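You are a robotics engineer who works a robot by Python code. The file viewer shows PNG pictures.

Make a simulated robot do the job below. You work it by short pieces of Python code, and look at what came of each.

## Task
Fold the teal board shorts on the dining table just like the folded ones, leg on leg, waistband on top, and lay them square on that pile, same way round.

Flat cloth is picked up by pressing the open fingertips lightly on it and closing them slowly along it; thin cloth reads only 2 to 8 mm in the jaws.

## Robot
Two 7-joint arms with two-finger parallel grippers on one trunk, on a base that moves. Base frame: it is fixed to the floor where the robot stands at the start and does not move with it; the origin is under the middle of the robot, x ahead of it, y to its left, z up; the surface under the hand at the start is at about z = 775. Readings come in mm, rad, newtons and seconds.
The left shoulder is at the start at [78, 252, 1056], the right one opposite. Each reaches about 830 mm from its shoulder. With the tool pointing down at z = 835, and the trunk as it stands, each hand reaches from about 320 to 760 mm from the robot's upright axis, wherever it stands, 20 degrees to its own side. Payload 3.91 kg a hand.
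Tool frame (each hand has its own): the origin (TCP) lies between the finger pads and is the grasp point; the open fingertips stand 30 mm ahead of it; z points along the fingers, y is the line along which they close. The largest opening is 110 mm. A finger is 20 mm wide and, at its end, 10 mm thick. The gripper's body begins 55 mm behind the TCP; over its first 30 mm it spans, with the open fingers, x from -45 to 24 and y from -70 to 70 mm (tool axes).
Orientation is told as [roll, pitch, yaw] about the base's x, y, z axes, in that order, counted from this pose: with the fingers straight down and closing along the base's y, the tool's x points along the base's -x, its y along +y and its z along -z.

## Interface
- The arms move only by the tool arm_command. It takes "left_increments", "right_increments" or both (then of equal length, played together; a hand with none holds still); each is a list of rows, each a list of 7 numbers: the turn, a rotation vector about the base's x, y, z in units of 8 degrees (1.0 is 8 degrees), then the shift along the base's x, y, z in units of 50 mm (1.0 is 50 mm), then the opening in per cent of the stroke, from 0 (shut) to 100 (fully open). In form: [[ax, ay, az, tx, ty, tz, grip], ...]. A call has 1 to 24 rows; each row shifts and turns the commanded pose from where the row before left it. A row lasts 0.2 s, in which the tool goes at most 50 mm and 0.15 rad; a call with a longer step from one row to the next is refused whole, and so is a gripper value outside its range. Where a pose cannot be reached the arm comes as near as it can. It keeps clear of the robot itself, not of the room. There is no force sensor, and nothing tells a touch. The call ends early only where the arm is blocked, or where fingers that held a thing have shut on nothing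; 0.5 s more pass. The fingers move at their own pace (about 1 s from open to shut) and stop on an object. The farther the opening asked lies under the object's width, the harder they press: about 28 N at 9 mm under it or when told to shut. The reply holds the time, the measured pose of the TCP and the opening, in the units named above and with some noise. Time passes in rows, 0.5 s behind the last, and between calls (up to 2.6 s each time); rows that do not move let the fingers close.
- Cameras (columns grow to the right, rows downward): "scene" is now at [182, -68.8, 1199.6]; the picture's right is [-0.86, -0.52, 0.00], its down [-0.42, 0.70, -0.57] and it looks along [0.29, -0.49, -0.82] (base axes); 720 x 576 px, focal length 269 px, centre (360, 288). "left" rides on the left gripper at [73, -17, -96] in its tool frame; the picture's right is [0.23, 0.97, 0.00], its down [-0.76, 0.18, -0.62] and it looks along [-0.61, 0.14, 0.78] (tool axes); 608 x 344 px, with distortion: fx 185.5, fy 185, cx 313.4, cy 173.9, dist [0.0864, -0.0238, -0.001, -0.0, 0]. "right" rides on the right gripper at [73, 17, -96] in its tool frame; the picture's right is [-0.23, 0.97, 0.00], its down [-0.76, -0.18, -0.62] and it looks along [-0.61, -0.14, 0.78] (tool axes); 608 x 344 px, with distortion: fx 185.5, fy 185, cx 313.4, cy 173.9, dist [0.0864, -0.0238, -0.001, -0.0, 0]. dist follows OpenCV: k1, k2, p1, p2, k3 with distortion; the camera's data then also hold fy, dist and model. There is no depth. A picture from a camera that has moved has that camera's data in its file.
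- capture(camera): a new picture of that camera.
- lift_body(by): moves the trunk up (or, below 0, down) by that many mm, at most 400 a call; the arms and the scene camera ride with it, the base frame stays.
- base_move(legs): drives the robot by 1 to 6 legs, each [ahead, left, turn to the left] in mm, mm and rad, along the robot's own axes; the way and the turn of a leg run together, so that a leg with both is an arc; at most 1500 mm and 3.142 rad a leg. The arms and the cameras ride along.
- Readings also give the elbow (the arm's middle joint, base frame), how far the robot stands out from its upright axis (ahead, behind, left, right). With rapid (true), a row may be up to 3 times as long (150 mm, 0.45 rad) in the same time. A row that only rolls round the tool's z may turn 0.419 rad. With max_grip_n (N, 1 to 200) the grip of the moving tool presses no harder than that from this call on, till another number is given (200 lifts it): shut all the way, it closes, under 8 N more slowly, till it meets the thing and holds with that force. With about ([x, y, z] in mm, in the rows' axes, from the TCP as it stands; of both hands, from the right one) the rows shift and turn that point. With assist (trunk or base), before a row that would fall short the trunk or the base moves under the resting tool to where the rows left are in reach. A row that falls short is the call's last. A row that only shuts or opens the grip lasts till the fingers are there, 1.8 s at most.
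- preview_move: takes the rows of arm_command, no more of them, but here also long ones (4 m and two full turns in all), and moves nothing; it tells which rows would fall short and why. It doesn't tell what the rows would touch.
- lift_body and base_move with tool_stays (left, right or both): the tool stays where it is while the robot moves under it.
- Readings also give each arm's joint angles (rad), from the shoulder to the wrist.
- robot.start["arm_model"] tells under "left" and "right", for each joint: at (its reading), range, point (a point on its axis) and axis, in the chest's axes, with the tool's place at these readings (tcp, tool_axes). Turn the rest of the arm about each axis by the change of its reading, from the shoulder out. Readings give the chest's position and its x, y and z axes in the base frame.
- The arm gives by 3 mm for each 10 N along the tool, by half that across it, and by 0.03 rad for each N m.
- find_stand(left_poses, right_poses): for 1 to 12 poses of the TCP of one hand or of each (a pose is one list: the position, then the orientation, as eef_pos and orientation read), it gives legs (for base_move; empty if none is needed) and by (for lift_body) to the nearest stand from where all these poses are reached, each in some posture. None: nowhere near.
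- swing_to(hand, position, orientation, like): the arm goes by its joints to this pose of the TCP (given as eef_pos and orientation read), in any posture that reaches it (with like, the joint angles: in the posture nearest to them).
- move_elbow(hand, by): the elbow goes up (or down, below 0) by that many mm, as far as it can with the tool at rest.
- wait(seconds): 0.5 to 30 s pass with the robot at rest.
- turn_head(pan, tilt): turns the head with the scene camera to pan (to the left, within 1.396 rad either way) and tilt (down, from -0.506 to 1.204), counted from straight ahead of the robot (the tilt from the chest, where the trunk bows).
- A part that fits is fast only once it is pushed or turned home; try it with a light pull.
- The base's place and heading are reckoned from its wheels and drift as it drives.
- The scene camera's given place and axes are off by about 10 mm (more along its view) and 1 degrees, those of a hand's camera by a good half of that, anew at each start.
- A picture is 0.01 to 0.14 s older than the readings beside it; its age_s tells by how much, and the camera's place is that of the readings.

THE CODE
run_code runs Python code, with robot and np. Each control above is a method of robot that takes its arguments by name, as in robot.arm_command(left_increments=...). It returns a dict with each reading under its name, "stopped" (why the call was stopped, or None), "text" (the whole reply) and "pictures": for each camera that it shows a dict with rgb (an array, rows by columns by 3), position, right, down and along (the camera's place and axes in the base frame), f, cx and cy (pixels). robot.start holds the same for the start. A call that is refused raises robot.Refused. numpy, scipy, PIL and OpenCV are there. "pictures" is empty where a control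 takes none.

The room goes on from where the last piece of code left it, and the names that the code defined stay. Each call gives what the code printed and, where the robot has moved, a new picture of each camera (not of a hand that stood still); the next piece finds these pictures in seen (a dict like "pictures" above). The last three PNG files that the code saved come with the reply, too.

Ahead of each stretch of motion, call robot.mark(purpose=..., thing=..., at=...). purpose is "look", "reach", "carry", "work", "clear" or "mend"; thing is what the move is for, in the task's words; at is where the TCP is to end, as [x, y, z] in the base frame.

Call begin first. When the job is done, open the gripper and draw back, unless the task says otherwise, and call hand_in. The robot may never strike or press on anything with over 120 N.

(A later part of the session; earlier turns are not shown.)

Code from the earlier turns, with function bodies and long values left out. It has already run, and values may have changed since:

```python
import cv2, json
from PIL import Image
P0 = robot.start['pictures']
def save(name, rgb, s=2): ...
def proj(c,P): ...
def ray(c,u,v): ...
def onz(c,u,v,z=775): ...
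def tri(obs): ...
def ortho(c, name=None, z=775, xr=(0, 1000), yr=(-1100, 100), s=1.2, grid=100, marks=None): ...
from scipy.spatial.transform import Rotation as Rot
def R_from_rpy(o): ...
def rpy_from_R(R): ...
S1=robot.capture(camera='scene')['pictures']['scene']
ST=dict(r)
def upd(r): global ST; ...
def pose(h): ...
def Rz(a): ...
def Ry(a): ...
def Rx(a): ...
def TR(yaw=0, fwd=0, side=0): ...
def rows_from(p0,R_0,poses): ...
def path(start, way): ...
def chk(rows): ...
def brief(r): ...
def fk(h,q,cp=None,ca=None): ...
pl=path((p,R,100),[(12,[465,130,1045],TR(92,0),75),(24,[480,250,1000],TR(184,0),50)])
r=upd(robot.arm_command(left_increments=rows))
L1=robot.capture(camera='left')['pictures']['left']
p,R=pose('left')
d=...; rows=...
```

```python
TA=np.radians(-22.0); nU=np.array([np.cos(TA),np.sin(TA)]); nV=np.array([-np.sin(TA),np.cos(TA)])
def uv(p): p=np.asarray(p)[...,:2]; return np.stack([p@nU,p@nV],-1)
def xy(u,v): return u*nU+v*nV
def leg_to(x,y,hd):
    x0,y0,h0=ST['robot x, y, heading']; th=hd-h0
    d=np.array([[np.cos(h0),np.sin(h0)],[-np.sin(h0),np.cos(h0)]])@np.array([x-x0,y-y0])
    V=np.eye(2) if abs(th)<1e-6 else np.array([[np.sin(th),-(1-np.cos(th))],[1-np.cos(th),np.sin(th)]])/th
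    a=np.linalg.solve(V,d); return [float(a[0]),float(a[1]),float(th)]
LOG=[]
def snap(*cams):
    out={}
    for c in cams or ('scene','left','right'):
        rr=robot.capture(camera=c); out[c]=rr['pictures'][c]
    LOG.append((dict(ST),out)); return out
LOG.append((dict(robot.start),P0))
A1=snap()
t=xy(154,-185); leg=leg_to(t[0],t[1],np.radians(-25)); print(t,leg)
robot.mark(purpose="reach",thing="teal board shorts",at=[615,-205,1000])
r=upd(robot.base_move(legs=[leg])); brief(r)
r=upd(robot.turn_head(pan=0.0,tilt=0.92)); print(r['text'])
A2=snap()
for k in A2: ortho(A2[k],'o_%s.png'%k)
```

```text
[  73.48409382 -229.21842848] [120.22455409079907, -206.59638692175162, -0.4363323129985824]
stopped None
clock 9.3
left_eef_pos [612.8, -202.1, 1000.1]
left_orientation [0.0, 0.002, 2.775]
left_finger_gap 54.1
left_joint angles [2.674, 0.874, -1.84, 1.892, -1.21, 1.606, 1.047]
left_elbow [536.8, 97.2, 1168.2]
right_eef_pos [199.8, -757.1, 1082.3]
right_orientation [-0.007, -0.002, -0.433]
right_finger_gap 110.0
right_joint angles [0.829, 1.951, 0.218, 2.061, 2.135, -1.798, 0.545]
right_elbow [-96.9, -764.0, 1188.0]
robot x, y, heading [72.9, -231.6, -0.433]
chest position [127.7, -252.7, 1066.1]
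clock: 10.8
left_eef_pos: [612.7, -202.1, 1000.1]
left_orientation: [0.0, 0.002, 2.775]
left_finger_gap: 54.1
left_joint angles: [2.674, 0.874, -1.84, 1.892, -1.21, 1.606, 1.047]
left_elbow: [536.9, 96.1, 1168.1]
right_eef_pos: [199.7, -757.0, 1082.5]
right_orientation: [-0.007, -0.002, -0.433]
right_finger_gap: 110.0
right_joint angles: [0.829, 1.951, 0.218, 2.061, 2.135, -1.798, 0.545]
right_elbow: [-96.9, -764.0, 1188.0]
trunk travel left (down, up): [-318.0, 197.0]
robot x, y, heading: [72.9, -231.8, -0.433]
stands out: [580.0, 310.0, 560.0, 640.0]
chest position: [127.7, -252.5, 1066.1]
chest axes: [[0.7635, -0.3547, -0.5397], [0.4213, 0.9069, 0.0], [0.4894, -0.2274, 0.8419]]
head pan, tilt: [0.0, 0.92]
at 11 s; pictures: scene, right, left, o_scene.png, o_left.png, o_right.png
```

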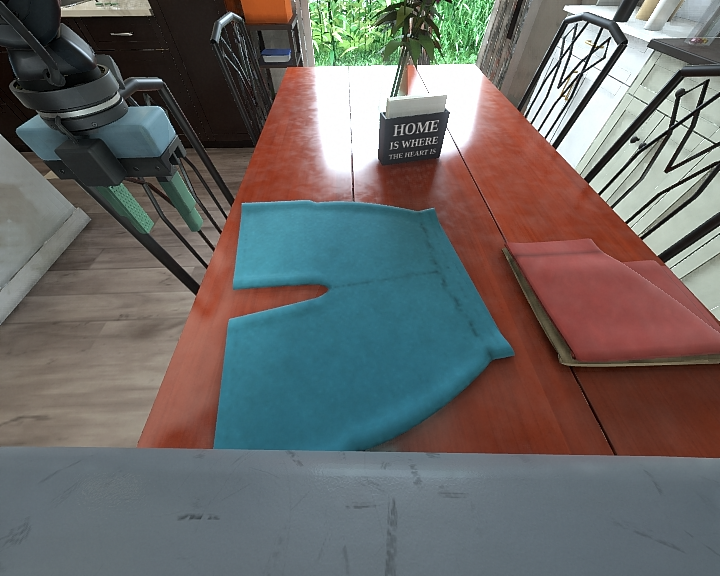

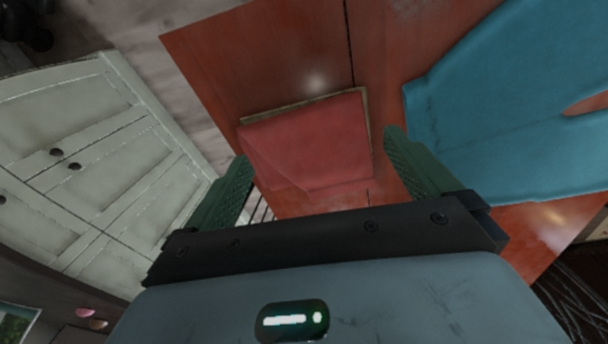

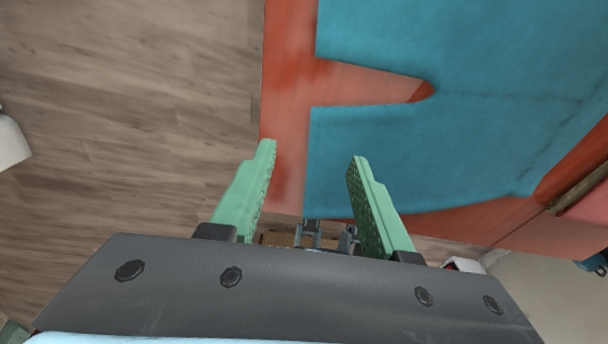

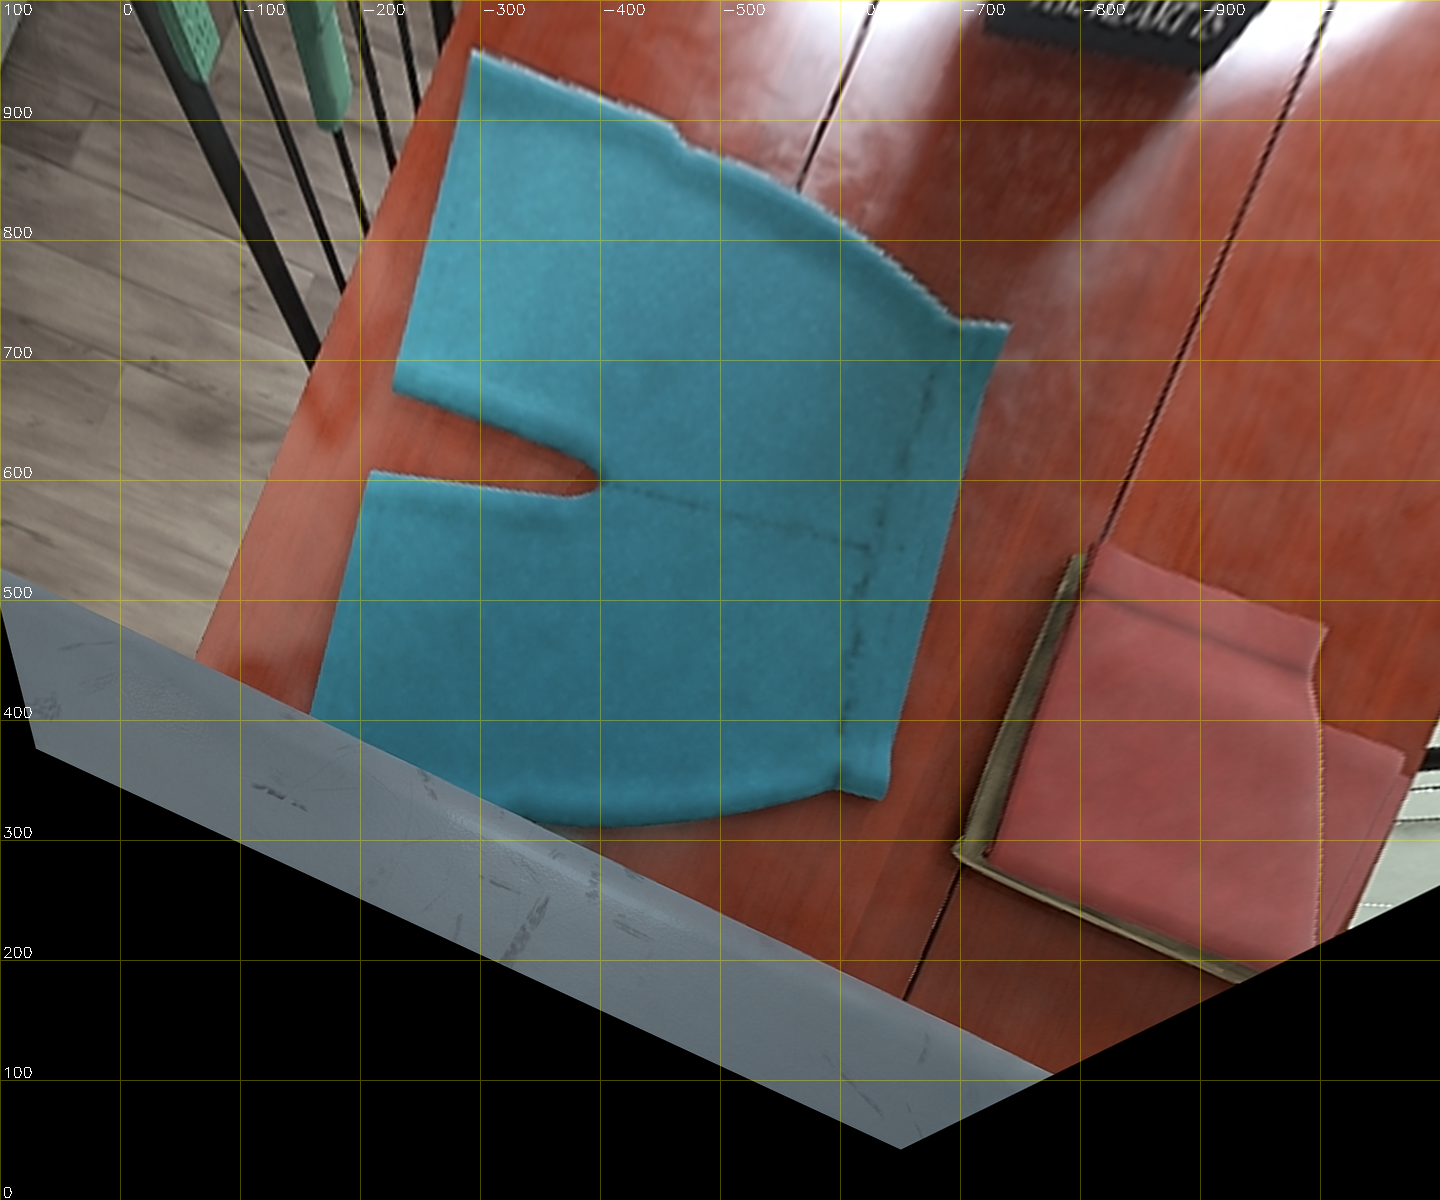

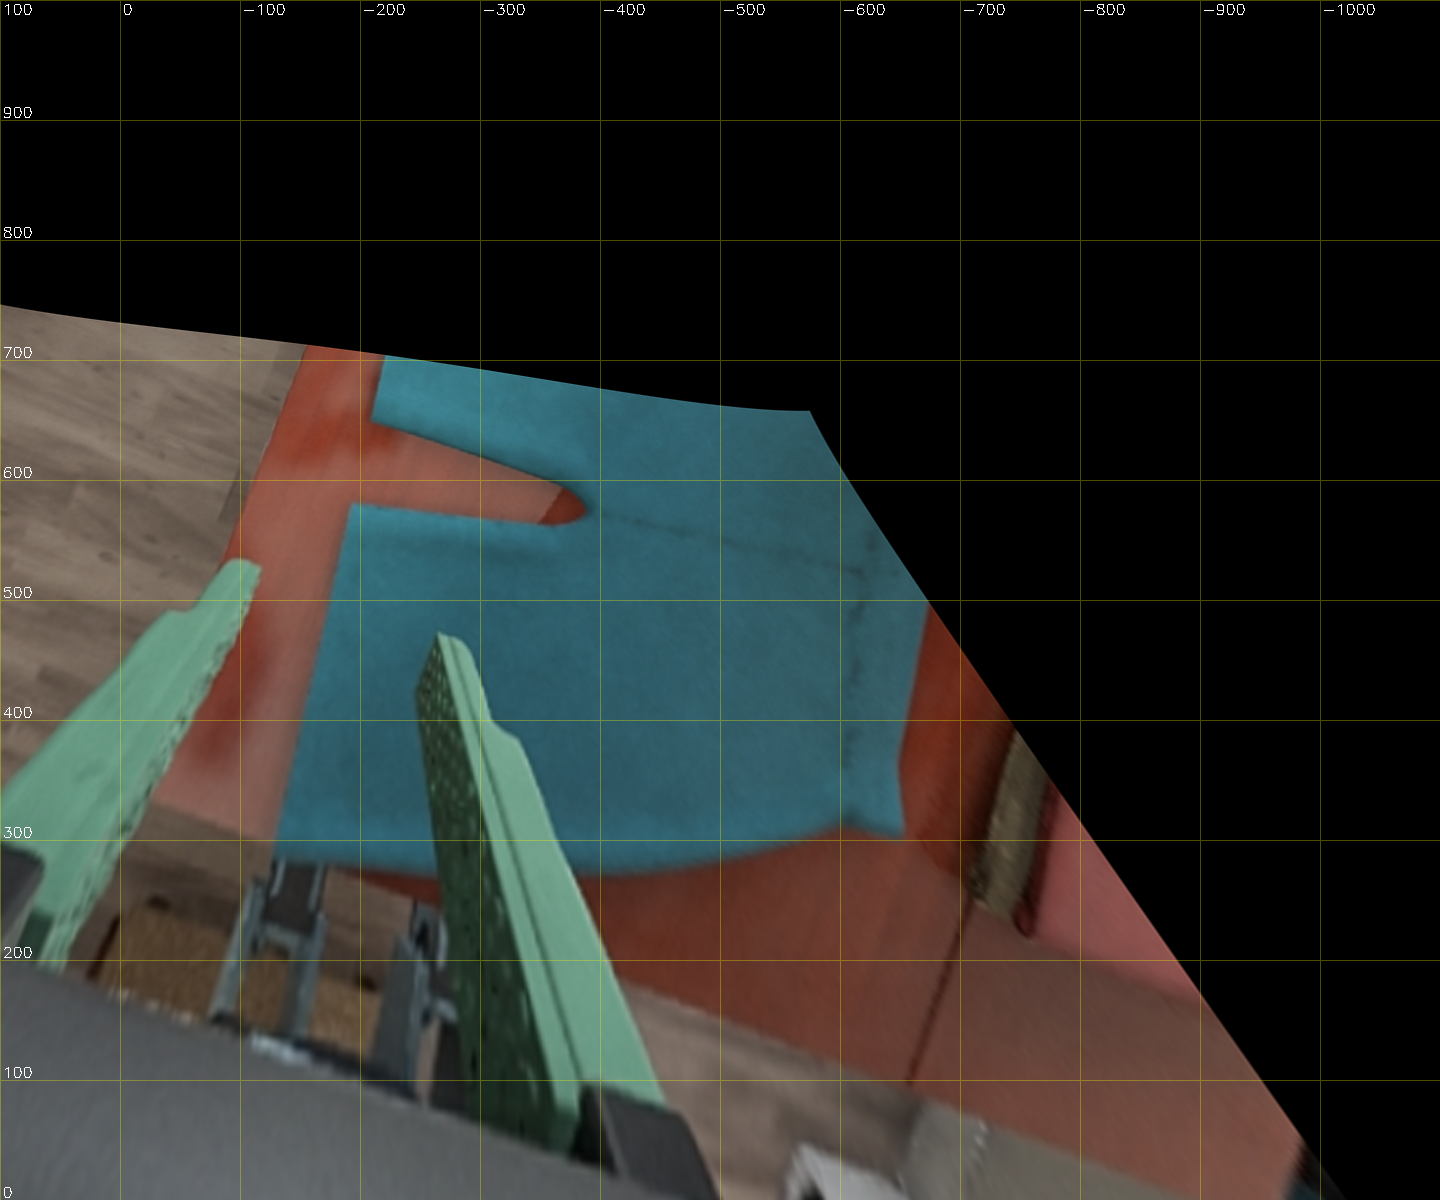

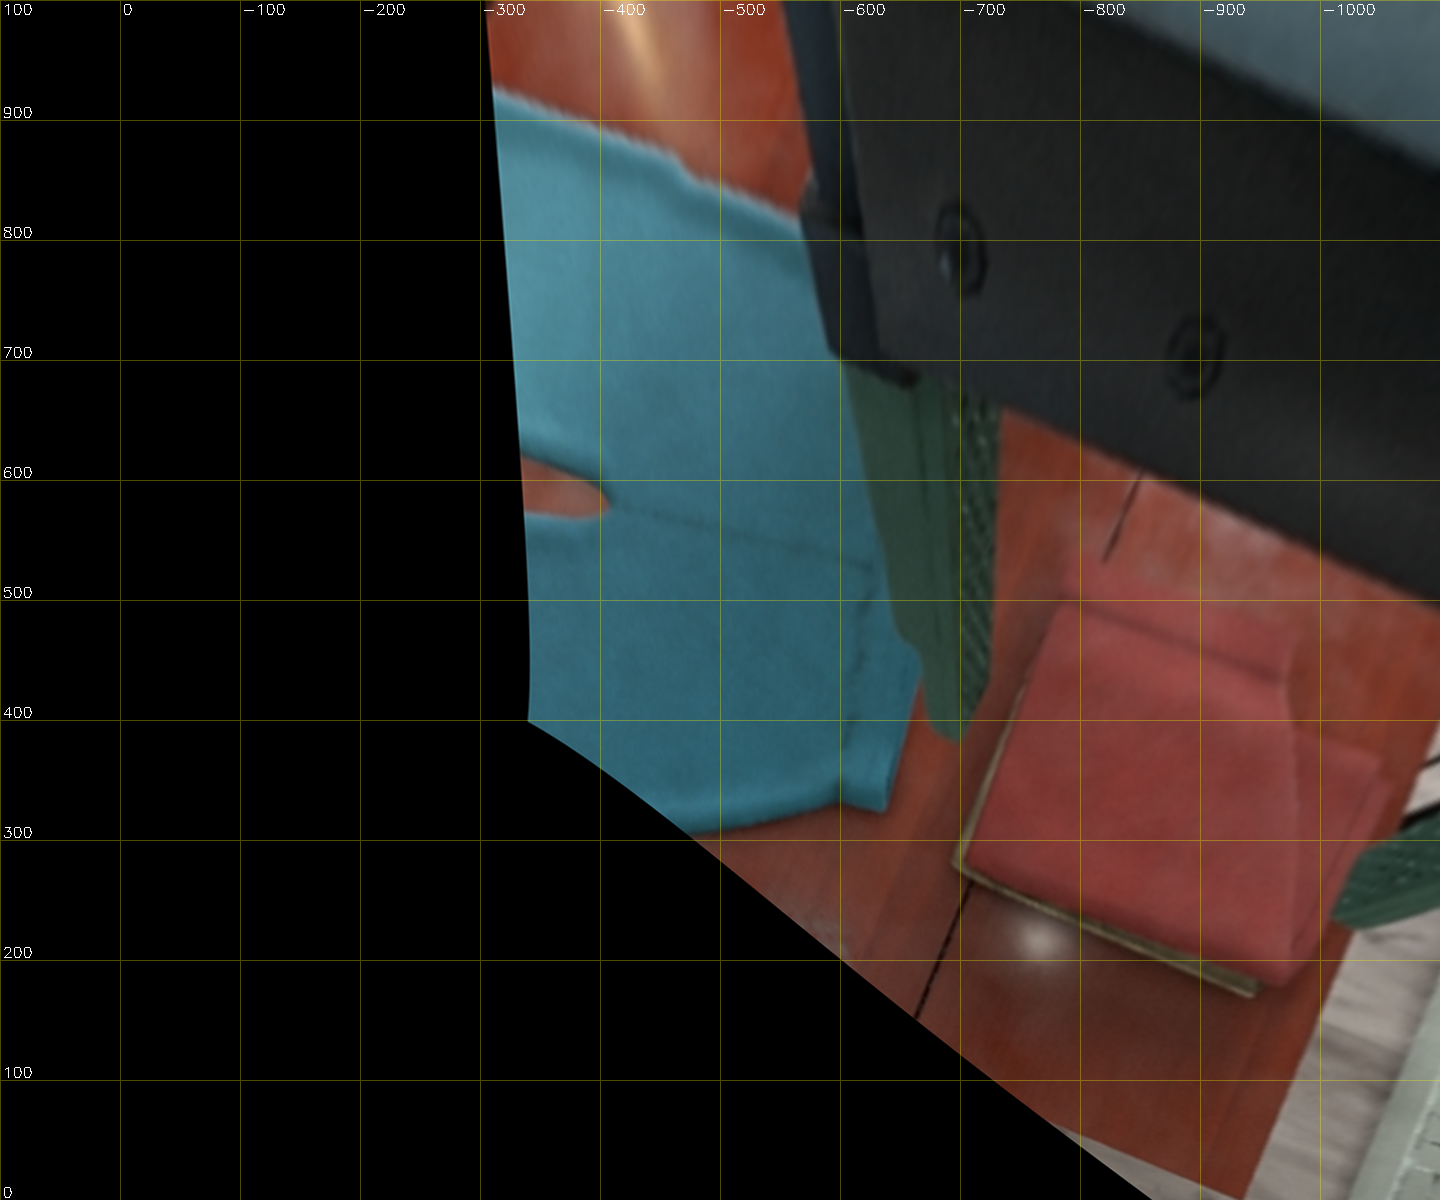

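```python
IM={'s0':(P0['scene'],'scene',0,dict(robot.start)),'r0':(P0['right'],'right',0,dict(robot.start)),'l0':(P0['left'],'left',0,dict(robot.start)),
    's1':(A1['scene'],'scene',0,LOG[1][0]),'l1':(A1['left'],'left',0,LOG[1][0]),
    's2':(A2['scene'],'scene',1,LOG[2][0]),'l2':(A2['left'],'left',1,LOG[2][0]),'r2':(A2['right'],'right',1,LOG[2][0])}
OBS={
's0':dict(HFO=(155.5,190),HFI=(208,250),HNI=(224,268.5),C=(290.5,217),WF=(328.5,136.5),TFL=(88,63),TFR=(285,27),PFL=(391.5,140.5),PFR=(435.5,121),ONL=(458,190),ONR=(526,155.5),NH1=(263,121.5),NH2=(306,105)),
's1':dict(HFO=(235.5,139.5),HFI=(273,205),HNI=(284,226),C=(354.5,187),WF=(410,110),TNL=(273,362),PFL=(476,123),PFR=(531,108.5),ONR=(632,162),NH1=(347,85),NH2=(393,72)),
's2':dict(HFO=(241,203),HFI=(232,288.5),HNI=(228,319),C=(329,289),WF=(434,208),WN=(514,355),TFL=(287,67),TFR=(476,64),PFL=(506,243),PFR=(591,239),ONL=(561,364),NH1=(383,164),NH2=(440,157.5)),
'r0':dict(HNO=(492,13.5),C=(345,170),WF=(250,216),WN=(212.5,88),TNL=(554,28),PFL=(197,181),PFR=(116,174),ONL=(169,69),ONR=(1,39)),
'l0':dict(HFO=(207,223),C=(127,110),TNL=(332,36)),
'l1':dict(HNO=(448,208),TNL=(415,182),TNR=(564,301)),
'l2':dict(HFI=(315,56),HNI=(310,106),HNO=(303,218),C=(435,89),WN=(532,196)),
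'r2':dict(WN=(402,85),C=(561,113),TNR=(159,36),ONL=(365,87),ONR=(239,120)),
}
def montage(items,name,h=14,s=7,cols=7):
    T=[]
    for (c,lab,u,v) in items:
        im=cv2.copyMakeBorder(np.ascontiguousarray(c['rgb']).astype(np.uint8),40,40,40,40,cv2.BORDER_CONSTANT)
        M=np.array([[s,0,-(u+40)*s+h*s],[0,s,-(v+40)*s+h*s]],float)
        t=cv2.warpAffine(im,M,(2*h*s,2*h*s),flags=cv2.INTER_CUBIC)
        t=np.clip(t.astype(float)*1.25,0,255).astype(np.uint8)
        cv2.circle(t,(h*s,h*s),2,(255,255,0),-1); cv2.putText(t,lab,(3,14),0,0.5,(255,255,255),1)
        for k in (-10,-5,5,10): cv2.circle(t,(h*s+k*s,h*s),1,(255,255,255),-1); cv2.circle(t,(h*s,h*s+k*s),1,(255,255,255),-1)
        t[0,:]=0;t[:,0]=0;T.append(t)
    while len(T)%cols: T.append(np.zeros_like(T[0]))
    Image.fromarray(np.vstack([np.hstack(T[i:i+cols]) for i in range(0,len(T),cols)])).save(name)
it=[(IM[k][0],k+' '+n,*p) for k in OBS for n,p in OBS[k].items()]
montage(it[:37],'a.png'); montage(it[37:],'b.png')
```

```text
at 11 s; pictures: a.png, b.png
```

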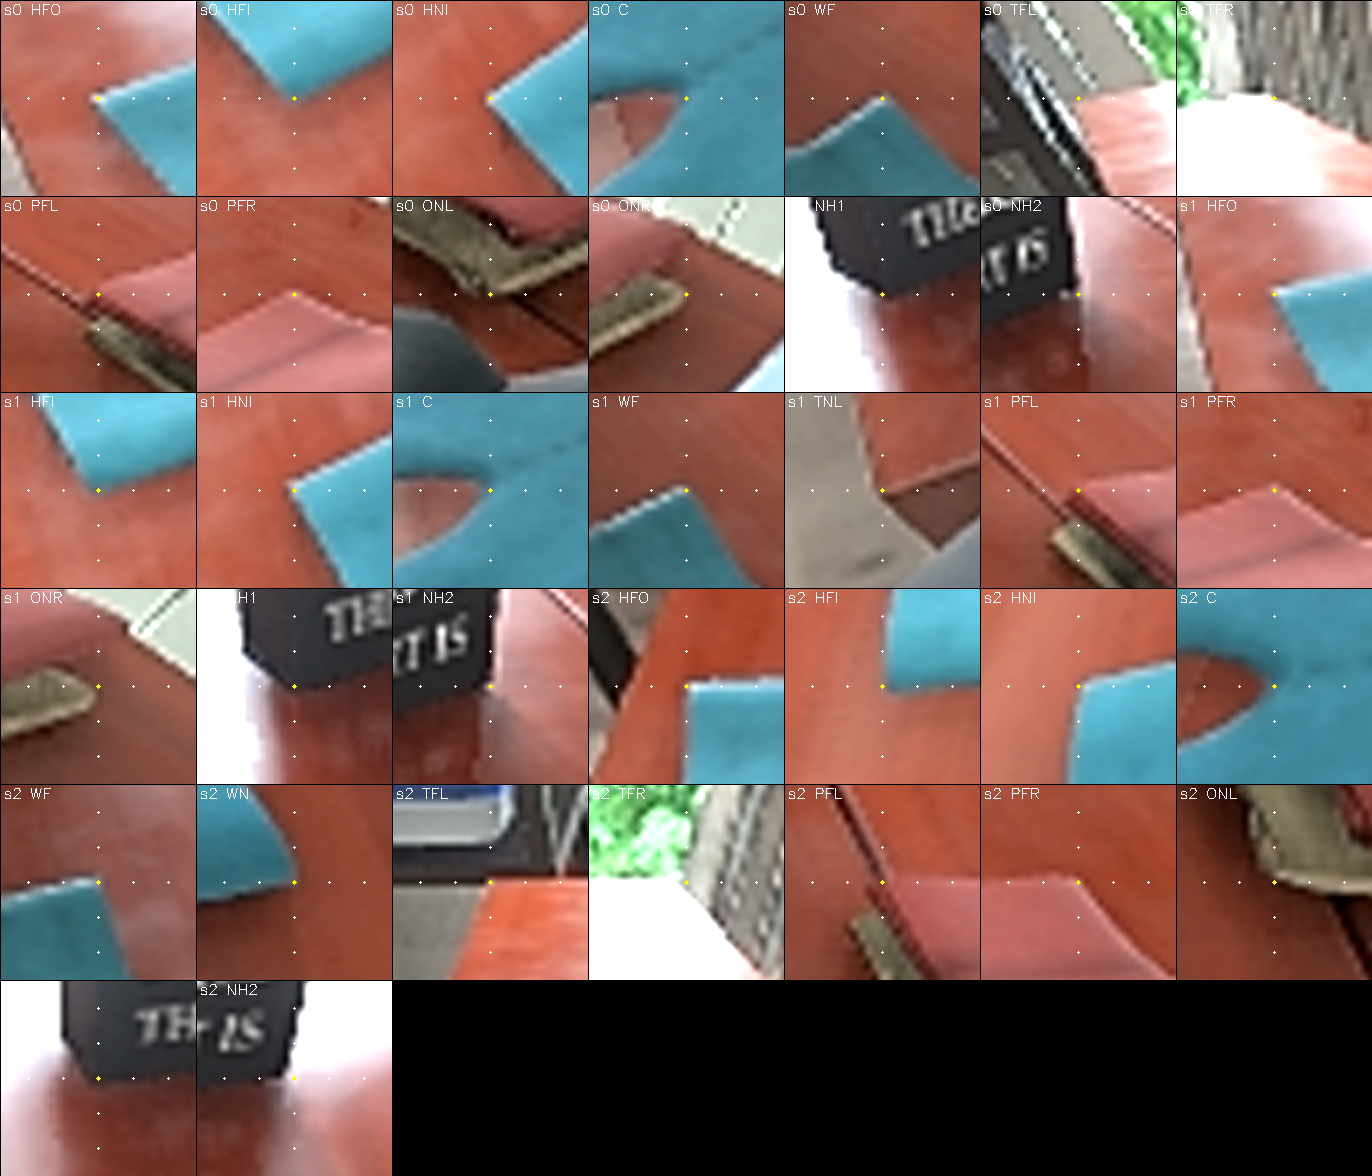

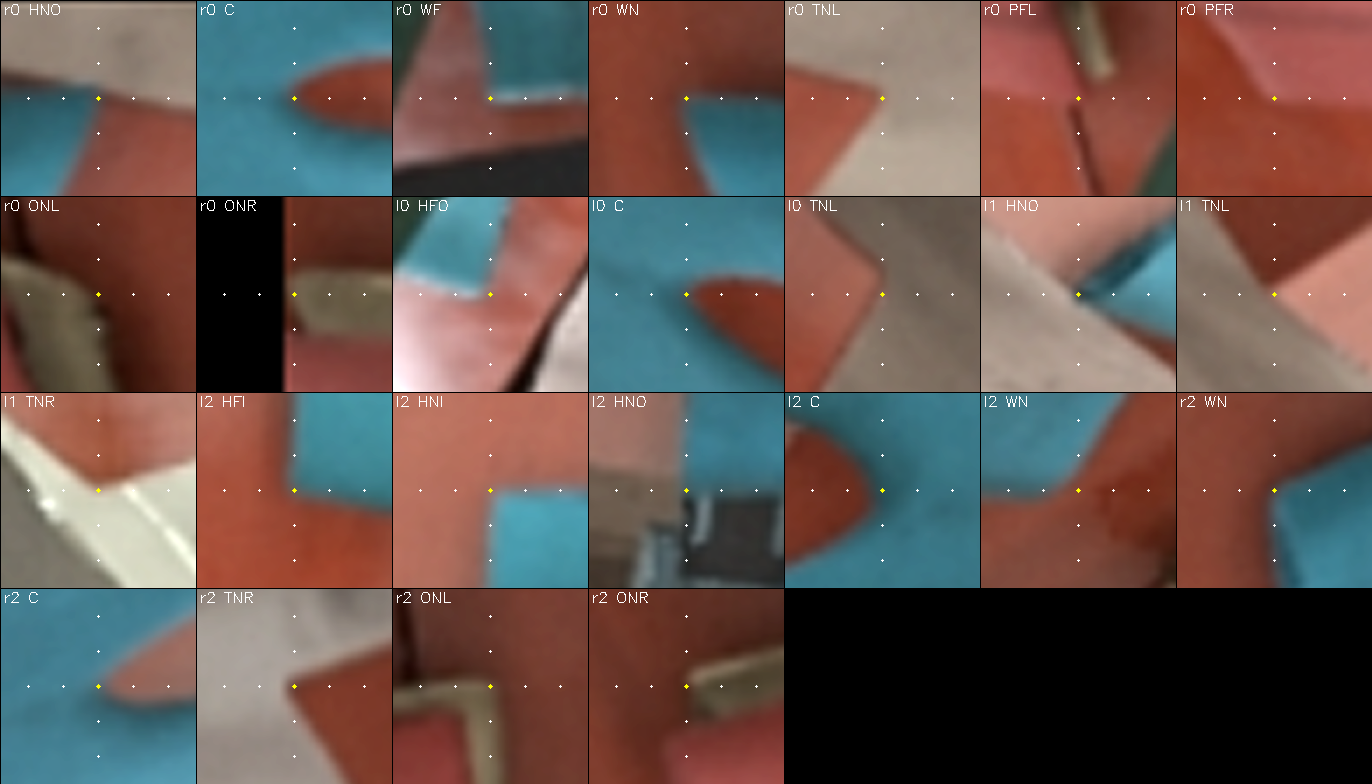

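```python
def adj(k,n,du,dv): u,v=OBS[k][n]; OBS[k][n]=(u+du,v+dv)
for a in [('s0','HFO',-.5,0),('s0','HFI',-.5,.3),('s0','WF',0,-.3),('s0','TFL',-.5,0),('s0','TFR',-1,-.5),('s0','NH1',.5,.3),('s0','NH2',-.3,0),('s0','C',-.5,0),
 ('s1','HFI',-1,.5),('s1','HNI',-.3,-.3),('s1','C',-.5,0),('s1','WF',-.3,-.7),('s1','TNL',0,.8),('s1','PFR',0,-.5),('s1','NH1',0,.5),
 ('s2','HFO',0,-.7),('s2','HFI',.2,.6),('s2','HNI',.3,-.5),('s2','C',-.7,0),('s2','WF',0,-.6),('s2','WN',.2,0),('s2','TFL',-.3,-.3),('s2','TFR',-.6,-.8),('s2','PFL',0,-.5),('s2','PFR',-.5,-.5),('s2','NH1',-.5,.3),('s2','NH2',-1,0),
 ('r0','HNO',.3,-1),('r0','WF',0,.8),('r0','WN',-.3,0),('r0','TNL',0,-.7),('r0','PFL',0,.5),('r0','PFR',-1,0),
 ('l0','HFO',-1,.3),('l0','C',.5,0),('l0','TNL',0,-2.3),('l1','TNL',-.3,-.3),('l1','HNO',.3,.3),('l1','TNR',0,-.3),
 ('l2','HFI',-.8,-.3),('l2','HNO',-.7,0),('l2','C',-1,0),('l2','WN',-3.5,1),('r2','WN',-.3,.5),('r2','TNR',-1,-.5),('r2','C',.5,0)]: adj(*a)
for k in OBS:
    for n in ('ONL','ONR'): OBS[k].pop(n,None)
def toolpts(st,h,pts):
    return np.array(st[h+'_eef_pos'])+np.array(pts,float)@R_from_rpy(st[h+'_orientation']).T
def tipcrop(key,h,sgn,hh=22,s=8,c=None):
    c0,_,_,st=IM[key]; c=c or c0; g=st[h+'_finger_gap']/2
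    pts=[[x,sgn*y,30] for x,y in [(10,g),(-10,g),(-10,g+10),(10,g+10)]]
    q=proj(c,toolpts(st,h,pts)); u,v=np.round(q.mean(0))
    M=np.array([[s,0,-u*s+hh*s],[0,s,-v*s+hh*s]],float)
    t=cv2.warpAffine(np.ascontiguousarray(c0['rgb']).astype(np.uint8),M,(2*hh*s,2*hh*s),flags=cv2.INTER_CUBIC)
    t=np.clip(t*1.3,0,255).astype(np.uint8)
    w=((q-[u,v])*s+hh*s).astype(np.int32); cv2.polylines(t,[w],True,(255,255,0),1); cv2.circle(t,tuple(map(int,w[0])),3,(255,0,255),-1)
    cv2.putText(t,f'{key} {h} {sgn} c=({u:.0f},{v:.0f})',(3,14),0,0.5,(255,255,255),1); return t
T=[tipcrop(*a) for a in [('r0','right',1),('r0','right',-1),('l0','left',1),('l0','left',-1),('l1','left',1),('l1','left',-1),('s0','right',1),('s0','left',-1),('s1','right',1),('s1','right',-1),('s2','left',1),('s2','left',-1)]]
Image.fromarray(np.vstack([np.hstack(T[i:i+4]) for i in range(0,12,4)])).save('a.png')
```

```text
at 11 s; pictures: a.png
```

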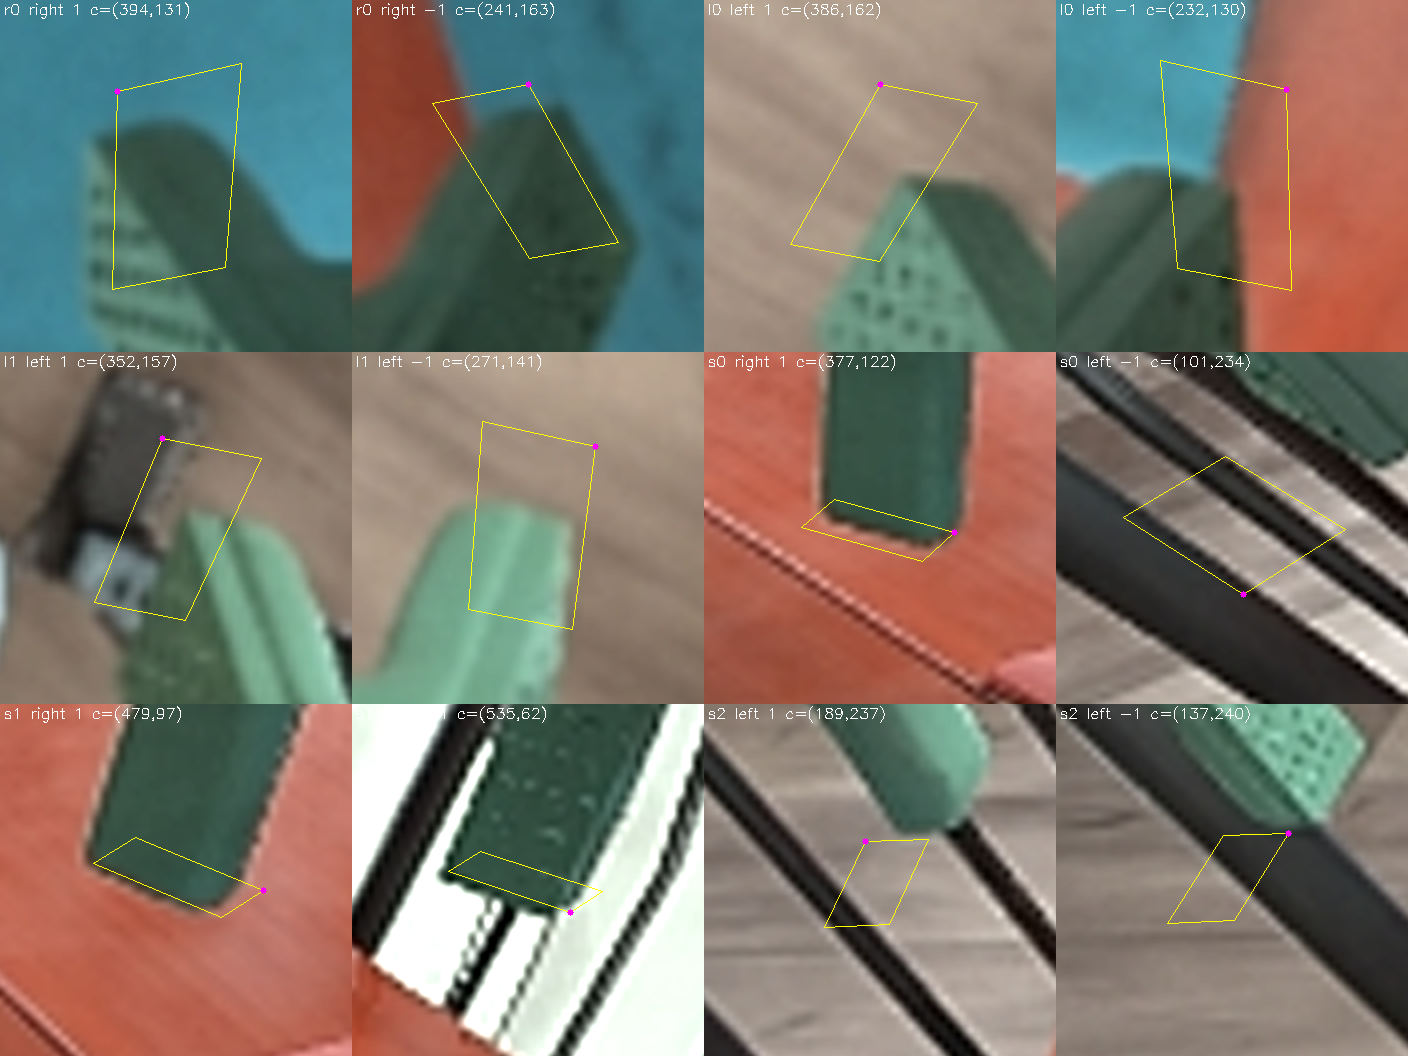

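```python
from scipy.optimize import least_squares
# fingertip inner corners: (image, hand, sign of y, sign of x, u, v)
TIPS=[('r0','right',1,1,383.5,126.25),('r0','right',1,-1,382.75,147.75),('r0','right',-1,1,245,153.75),('r0','right',-1,-1,255,171),
('l0','left',1,1,389,161.75),('l0','left',1,-1,378.75,178.1),('l0','left',-1,1,232,130.75),('l1','left',1,1,353.6,154.9),('l1','left',1,-1,345.25,172.9),('l1','left',-1,1,276.6,140.1),
('s2','left',-1,1,153.75,223.1),('s2','left',-1,-1,148.6,232.75),('s0','right',1,1,387,121.6),('s1','right',1,1,486.75,98),('s1','right',-1,-1,524,62),('s1','right',-1,1,539,66.25)]
LINES={}  # image -> list of (line name,u,v)
def fixcam(c,m):
    A=np.array([c['right'],c['down'],c['along']]).T
    U,_,Vt=np.linalg.svd(A); A=U@Vt
    d=dict(c); d['position']=np.asarray(c['position'])+A@m[:3]; B=A@Rot.from_rotvec(m[3:6]).as_matrix()
    d['right'],d['down'],d['along']=B.T; return d
def movecam(c,Rm,t):
    d=dict(c); d['position']=Rm@c['position']+t
    for k in('right','down','along'): d[k]=Rm@c[k]
    return d
class BA:
    def __init__(s,ref,keys=None):
        s.keys=keys or list(IM); s.ref=ref
        s.names=sorted({n for k in s.keys for n in OBS.get(k,{}) if not n in('TNL','TNR','TFL','TFR')})
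        s.stands=sorted({IM[k][2] for k in s.keys}-{ref}); s.idx={}; x=[]; sg=[]
        def add(n,v,sig): s.idx[n]=slice(len(x),len(x)+len(v)); x.extend(v); sg.extend(sig)
        add('scene',[0]*6,[8,8,13]+[.015]*3)
        for h in('left','right'): add(h,[0]*6,[4.5,4.5,8]+[.009]*3)
        for b in s.stands: add(('b',b),[0]*3,[6,6,.008])
        for k in s.keys: add(('e',k),[0]*6,([2.2]*3+[.004]*3) if IM[k][1]!='scene' else [.7]*3+[.002]*3)
        add('tab',[775,-.384,354,2300,105,-185,-545,-870],[5,1,1e3,1e3,1e3,1e3,1e3,1e3])
        add('tip',[9,30,0],[1.5,1,.7])
        for n in s.names:
            ob=[(IM[k][0],*OBS[k][n]) for k in s.keys if n in OBS.get(k,{})]
            add(n,list(onz(*ob[0],790)),[1e3,1e3,60])
        s.x0=np.array(x,float); s.sg=np.array(sg,float); s.x=s.x0.copy()
    def base(s,x,b):
        if b==s.ref: return np.eye(3),np.zeros(3)
        e=x[s.idx[('b',b)]]; return Rot.from_rotvec([0,0,e[2]]).as_matrix(),np.array([e[0],e[1],0])
    def cam(s,x,k):
        c,n,b,st=IM[k]; return movecam(fixcam(c,x[s.idx[n]]+x[s.idx[('e',k)]]),*s.base(x,b))
    def pt(s,x,n):
        z,a,uN,uF,vL,v1,v2,vR=x[s.idx['tab']]
        if n in('TNL','TNR','TFL','TFR'):
            u=uN if n[1]=='N' else uF; v=vL if n[2]=='L' else vR
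            return np.array([u*np.cos(a)-v*np.sin(a),u*np.sin(a)+v*np.cos(a),z])
        return x[s.idx[n]]
    def line(s,x,n):
        z,a,uN,uF,vL,v1,v2,vR=x[s.idx['tab']]; U=np.array([np.cos(a),np.sin(a),0]); V=np.array([-np.sin(a),np.cos(a),0]); Z=np.array([0,0,z])
        if n=='N': return uN*U+Z,V
        if n=='F': return uF*U+Z,V
        return dict(L=vL,P1=v1,P2=v2,R=vR)[n]*V+Z,U
    def res(s,x,show=False):
        r=[(x-s.x0)/s.sg]; C={k:s.cam(x,k) for k in s.keys}
        for k in s.keys:
            for n,p in OBS.get(k,{}).items():
                e=proj(C[k],s.pt(x,n))-np.array(p)-0.5; r.append(e/(1.5 if n=='C' else .7))
                if show: print(k,n,np.round(e,1),end='; ')
            for n,(rays) in LINES.get(k,{}).items():
                p,d=s.line(x,n); nn=np.cross(p-C[k]['position'],d); nn/=np.linalg.norm(nn)
                A=np.array([C[k]['right'],C[k]['down'],C[k]['along']])
                e=(rays@A)@nn*C[k]['f']; r.append(e/(.5*np.sqrt(max(1,len(e)/3))))
                if show: print(k,n,len(e),'rms',round(float(np.sqrt((e**2).mean())),2),end='; ')
            if show: print()
        w,tz,dg=x[s.idx['tip']]
        for k,h,sy,sx,u,v in TIPS:
            if k not in s.keys: continue
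            c,n,b,st=IM[k]; P=toolpts(st,h,[sx*w,sy*(st[h+'_finger_gap']/2+dg),tz])
            cc=fixcam(c,x[s.idx[n]]); e=proj(cc,P)-[u+.5,v+.5]; r.append(e/(.8 if n!='scene' else 2.))
            if show: print('tip',k,np.round(e,1),end='; ')
        return np.concatenate(r)
    def solve(s):
        s.sol=least_squares(s.res,s.x,x_scale=np.minimum(s.sg,10),loss='soft_l1',f_scale=2,max_nfev=40); s.x=s.sol.x
        J=s.sol.jac; s.sd=np.sqrt(np.diag(np.linalg.inv(J.T@J))); return s
    def rep(s):
        np.set_printoptions(precision=3,suppress=True,linewidth=170)
        for n in s.idx:
            if n[0]!='e': print(n,s.x[s.idx[n]],'+-',np.round(s.sd[s.idx[n]],3))
ba=BA(1).solve(); ba.res(ba.x,True); print(); ba.rep()
```

```text
s0 HFO [-0.1  0.2]; s0 HFI [ 0.3 -0. ]; s0 HNI [-0.3  0.1]; s0 C [-0.9  0. ]; s0 WF [ 0.1 -0. ]; s0 TFL [-0.3  0.2]; s0 TFR [ 0.4 -0.1]; s0 PFL [-0.5 -0.3]; s0 PFR [0.1 0.1]; s0 NH1 [0.3 0.1]; s0 NH2 [ 0.3 -0.4]; 
r0 HNO [-0.   0.1]; r0 C [-0.6 -1.5]; r0 WF [ 0.  -0.2]; r0 WN [-0.3  0. ]; r0 TNL [0.3 0.1]; r0 PFL [ 0.1 -0. ]; r0 PFR [0.1 0.2]; 
l0 HFO [-0.2  0.3]; l0 C [0.1 0.2]; l0 TNL [ 0.2 -0.3]; 
s1 HFO [-0.1 -0.2]; s1 HFI [ 0.3 -0.2]; s1 HNI [-0.3 -0.1]; s1 C [-0.8  0.1]; s1 WF [-0.1  0. ]; s1 TNL [ 0.1 -0.2]; s1 PFL [-0.2  0. ]; s1 PFR [0.7 0.3]; s1 NH1 [-0.2 -0. ]; s1 NH2 [-0.3  0.3]; 
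l1 HNO [-0.1  0.3]; l1 TNL [ 0.1 -0.2]; l1 TNR [ 0.1 -0.2]; 
s2 HFO [0.1 0.5]; s2 HFI [-0.4  0. ]; s2 HNI [0.1 0.2]; s2 C [-0.5  0.1]; s2 WF [-0.  -0.2]; s2 WN [-0.  -0.2]; s2 TFL [ 0.6 -0.6]; s2 TFR [-0.3  0.6]; s2 PFL [0.5 0.4]; s2 PFR [-0.3 -0.2]; s2 NH1 [-0.1 -0.2]; s2 NH2 [-0.1 -0. ]; 
l2 HFI [-0.1 -0.1]; l2 HNI [0.4 0.1]; l2 HNO [-0.1 -0.2]; l2 C [1.1 0.4]; l2 WN [-0.3 -0. ]; 
r2 WN [0.1 0. ]; r2 C [-0.2 -0.4]; r2 TNR [0. 0.]; 
tip r0 [-0.1  0.3]; tip r0 [ 0.2 -0.7]; tip r0 [0.4 0.4]; tip r0 [-0.7 -0.1]; tip l0 [ 0.6 -1.7]; tip l0 [0.2 0.2]; tip l0 [ 1.7 -1.2]; tip l1 [-1.2  0.7]; tip l1 [-0.7  1.3]; tip l1 [-0.8  0.5]; tip s2 [1.2 2.4]; tip s2 [0.8 2. ]; tip s0 [-0.1 -1.1]; tip s1 [-0.3 -0.1]; tip s1 [ 1.2 -1.2]; tip s1 [-0.6 -0.7]; 
scene [  2.858   6.641 -15.972  -0.012  -0.012  -0.015] +- [1.742 1.514 1.566 0.002 0.003 0.003]
left [ 0.855 -5.963  4.899  0.01  -0.008  0.008] +- [0.67  0.969 1.78  0.005 0.004 0.004]
right [ -2.07    0.399 -10.565   0.007   0.009  -0.008] +- [0.905 1.131 1.719 0.006 0.005 0.004]
('b', 0) [-0.776  1.099  0.004] +- [2.086 2.01  0.003]
tab [ 770.873   -0.38   339.991 2140.79   119.12  -185.    -545.    -873.281] +- [   2.635    0.003    2.197   11.365    2.814 1000.    1000.       4.559]
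tip [ 9.036 29.715  1.222] +- [0.282 0.977 0.506]
C [ 581.45  -387.601  771.42 ] +- [2.154 2.022 3.018]
HFI [ 655.945 -210.458  775.815] +- [1.967 1.692 2.698]
HFO [ 927.11  -274.095  781.677] +- [6.722 2.447 4.45 ]
HNI [ 589.416 -194.468  774.636] +- [1.863 1.69  2.573]
HNO [ 315.162 -129.344  779.919] +- [2.247 2.138 2.541]
NH1 [ 966.427 -704.893  770.084] +- [11.265  8.012  6.758]
NH2 [ 937.705 -894.608  764.464] +- [13.084 12.733  8.201]
PFL [ 524.856 -786.759  794.269] +- [4.248 6.882 5.274]
PFR [ 461.719 -970.575  792.431] +- [ 4.762 12.769  7.354]
WF [ 700.361 -714.28   789.88 ] +- [5.768 5.679 4.94 ]
WN [ 319.167 -628.184  778.655] +- [1.777 2.07  2.803]
at 11 s; pictures: none, as the robot has not moved
```

```python
from scipy.ndimage import map_coordinates, gaussian_filter
def CAM(k): return ba.cam(ba.x,k)
def extract(k,name,t0,t1,n=14,win=3.5,kind='dark'):
    c=CAM(k); p,d=ba.line(ba.x,name); rgb=np.asarray(c['rgb'],float); out=[]
    for t in np.linspace(t0,t1,n):
        a=proj(c,p+d*t)-.5; b=proj(c,p+d*(t+5))-.5; tg=(b-a)/max(np.linalg.norm(b-a),1e-6); nn=np.array([-tg[1],tg[0]])
        if not(6<a[0]<rgb.shape[1]-6 and 6<a[1]<rgb.shape[0]-6): continue
        s=np.arange(-win-2,win+2.01,.25); Q=a+s[:,None,None]*nn+np.arange(-2,3)[None,:,None]*tg
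        pr=np.stack([map_coordinates(rgb[...,i],[Q[...,1],Q[...,0]],order=1).mean(1) for i in range(3)],-1)
        if kind=='dark': g=pr.sum(1); sc=(np.roll(g,8)+np.roll(g,-8))/2-g
        else: sc=np.linalg.norm(np.roll(pr,3,0)-np.roll(pr,-3,0),axis=1)
        sc=gaussian_filter(sc,1.5); sc[:8]=0; sc[-8:]=0; i=sc.argmax()
        if sc[i]>14 and 8<i<len(s)-9: out.append(a+s[i]*nn)
    return np.array(out)
def addline(k,name,*segs,**kw):
    pts=[extract(k,name,*sg,kind='dark' if name[0]=='P' else 'edge',**kw) for sg in segs]; pts=np.vstack([q for q in pts if len(q)])
    c=dict(IM[k][0]); c.update(right=np.array([1.,0,0]),down=np.array([0,1.,0]),along=np.array([0,0,1.]))
    LINES.setdefault(k,{})[name]=np.array([ray(c,u+.5,v+.5) for u,v in pts]); return len(pts)
a=ba.x[ba.idx['tab']][1]; Vv=np.array([-np.sin(a),np.cos(a),0])
print(onz(CAM('s2'),353.5,195,771)@Vv,onz(CAM('s2'),600,425,771)@Vv)
ba.x[ba.idx['tab']][5:7]=[onz(CAM('s2'),353.5,195,771)@Vv,onz(CAM('s2'),600,425,771)@Vv]
for a in [('s2','L',(450,2000)),('s2','R',(900,2000)),('s2','P1',(1020,2000)),('s2','P2',(420,490),(830,1500)),
          ('s0','L',(380,1500)),('s0','P1',(1020,1800)),('s0','P2',(830,1200)),('s1','L',(380,1500)),('s1','P1',(1020,1800)),('s1','P2',(830,1200)),
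          ('r0','L',(360,560)),('r0','N',(30,110)),('r0','P1',(375,400)),('r0','P2',(400,490)),('r0','R',(800,1000)),
          ('r2','N',(-850,-650)),('r2','R',(350,600)),('r2','P2',(390,490),(810,870)),('l2','L',(560,700)),('l2','N',(-800,-300)),('l2','P2',(360,470)),('l0','L',(360,560)),('l1','N',(-800,100)),('l1','L',(360,700))]:
    try: print(a[:2],addline(*a),end=' ')
    except Exception as e: print(a,'none')
ba.solve(); ba.res(ba.x,True); print(); ba.rep()
ZT=ba.x[ba.idx['tab']][0]
for k in('s2','l2','r2'): ortho(CAM(k),'o_%s.png'%k,z=ZT+6)
```

```text
-201.96303351784607 -554.9582633658084
('s2', 'L') 14 ('s2', 'R') 14 ('s2', 'P1') 12 ('s2', 'P2') 27 ('s0', 'L') 13 ('s0', 'P1') 14 ('s0', 'P2') 14 ('s1', 'L') 14 ('s1', 'P1') 14 ('s1', 'P2') 14 ('r0', 'L') 14 ('r0', 'N') 14 ('r0', 'P1') 14 ('r0', 'P2') 10 ('r0', 'R') 14 ('r2', 'N') 9 ('r2', 'R') 13 ('r2', 'P2') 28 ('l2', 'L') 14 ('l2', 'N') 13 ('l2', 'P2') 14 ('l0', 'L') 14 ('l1', 'N') 13 ('l1', 'L') 11 s0 HFO [-0.1  0.1]; s0 HFI [-0.   0.2]; s0 HNI [-0.5  0.3]; s0 C [-1.  0.]; s0 WF [ 0.1 -0. ]; s0 TFL [-0.9  0.2]; s0 TFR [0.2 0.5]; s0 PFL [-0.6 -0.3]; s0 PFR [0.  0.1]; s0 NH1 [0.4 0.1]; s0 NH2 [ 0.4 -0.5]; s0 L 13 rms 0.49; s0 P1 14 rms 0.13; s0 P2 14 rms 0.23; 
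r0 HNO [-0.1  0.1]; r0 C [-0.9 -1.5]; r0 WF [ 0.1 -0.3]; r0 WN [-0.5  0.2]; r0 TNL [ 0.7 -0.3]; r0 PFL [ 0.2 -0.1]; r0 PFR [0.1 0.1]; r0 L 14 rms 0.09; r0 N 14 rms 0.19; r0 P1 14 rms 0.03; r0 P2 10 rms 0.15; r0 R 14 rms 0.11; 
l0 HFO [-0.2  0.5]; l0 C [0.3 0.5]; l0 TNL [0.8 0.1]; l0 L 14 rms 0.66; 
s1 HFO [-0.1 -0.2]; s1 HFI [-0.  -0.1]; s1 HNI [-0.5 -0. ]; s1 C [-0.9  0. ]; s1 WF [-0.1  0. ]; s1 TNL [-0.7  0.3]; s1 PFL [-0.3 -0.1]; s1 PFR [0.4 0.2]; s1 NH1 [-0.2 -0. ]; s1 NH2 [-0.3  0.3]; s1 L 14 rms 0.63; s1 P1 14 rms 0.13; s1 P2 14 rms 0.2; 
l1 HNO [-0.2  0.5]; l1 TNL [-0.6 -0.3]; l1 TNR [-0.2  0.2]; l1 N 13 rms 0.45; l1 L 11 rms 0.25; 
s2 HFO [0.2 0.7]; s2 HFI [-0.2  0.1]; s2 HNI [0.2 0.2]; s2 C [-0.2 -0. ]; s2 WF [ 0.  -0.2]; s2 WN [ 0.2 -0.6]; s2 TFL [ 0.4 -0.5]; s2 TFR [-0.7  0.9]; s2 PFL [0.7 0.4]; s2 PFR [-0.1 -0.2]; s2 NH1 [-0.1 -0.2]; s2 NH2 [-0.1 -0. ]; s2 L 14 rms 0.34; s2 R 14 rms 0.26; s2 P1 12 rms 0.21; s2 P2 27 rms 0.49; 
l2 HFI [ 0.2 -0. ]; l2 HNI [0.7 0.1]; l2 HNO [-0.2 -0.1]; l2 C [1.  0.8]; l2 WN [-1.  0.]; l2 L 14 rms 0.44; l2 N 13 rms 0.34; l2 P2 14 rms 0.41; 
r2 WN [0.1 0.1]; r2 C [-0.3 -0.3]; r2 TNR [-0.5  0. ]; r2 N 9 rms 0.1; r2 R 13 rms 0.16; r2 P2 28 rms 0.1; 
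tip r0 [-0.1  0.3]; tip r0 [ 0.2 -0.8]; tip r0 [0.4 0.5]; tip r0 [-0.7 -0.1]; tip l0 [ 0.6 -1.8]; tip l0 [0.3 0.1]; tip l0 [ 1.8 -1.2]; tip l1 [-1.2  0.6]; tip l1 [-0.6  1.3]; tip l1 [-0.7  0.5]; tip s2 [0.7 2.2]; tip s2 [0.3 1.8]; tip s0 [ 0.1 -1.3]; tip s1 [-0.1 -0.2]; tip s1 [ 1.2 -1.1]; tip s1 [-0.7 -0.6]; 
scene [  2.037   7.29  -15.389  -0.01   -0.01   -0.015] +- [1.562 1.318 1.506 0.002 0.003 0.003]
left [ 0.582 -5.295  4.859  0.015 -0.006  0.009] +- [0.631 0.913 1.699 0.004 0.004 0.003]
right [ -1.889   0.195 -10.56    0.005   0.008  -0.008] +- [0.797 1.013 1.644 0.005 0.004 0.003]
('b', 0) [-0.825  0.97   0.003] +- [1.858 1.799 0.002]
tab [ 769.692   -0.381  340.086 2147.422  120.132 -201.504 -554.769 -875.343] +- [1.908 0.003 1.904 9.586 2.528 2.456 2.723 4.043]
tip [ 9.03  29.7    1.227] +- [0.279 0.978 0.477]
C [ 581.379 -388.63   771.465] +- [2.02  1.908 2.809]
HFI [ 656.327 -211.174  775.082] +- [1.821 1.601 2.39 ]
HFO [ 924.486 -275.077  782.637] +- [6.339 2.388 4.041]
HNI [ 589.539 -195.207  774.194] +- [1.755 1.612 2.347]
HNO [ 315.885 -129.713  779.476] +- [2.01  1.984 2.252]
NH1 [ 961.985 -703.511  772.841] +- [10.559  7.638  6.181]
NH2 [ 931.569 -890.606  768.643] +- [12.039 11.87   7.375]
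PFL [ 521.96  -782.859  798.095] +- [3.694 5.808 4.462]
PFR [ 458.097 -961.609  798.467] +- [3.885 9.597 5.619]
WF [ 697.087 -712.208  792.795] +- [5.145 5.085 4.342]
WN [ 319.463 -628.578  778.617] +- [1.622 1.945 2.275]
at 11 s; pictures: o_s2.png, o_l2.png, o_r2.png
```

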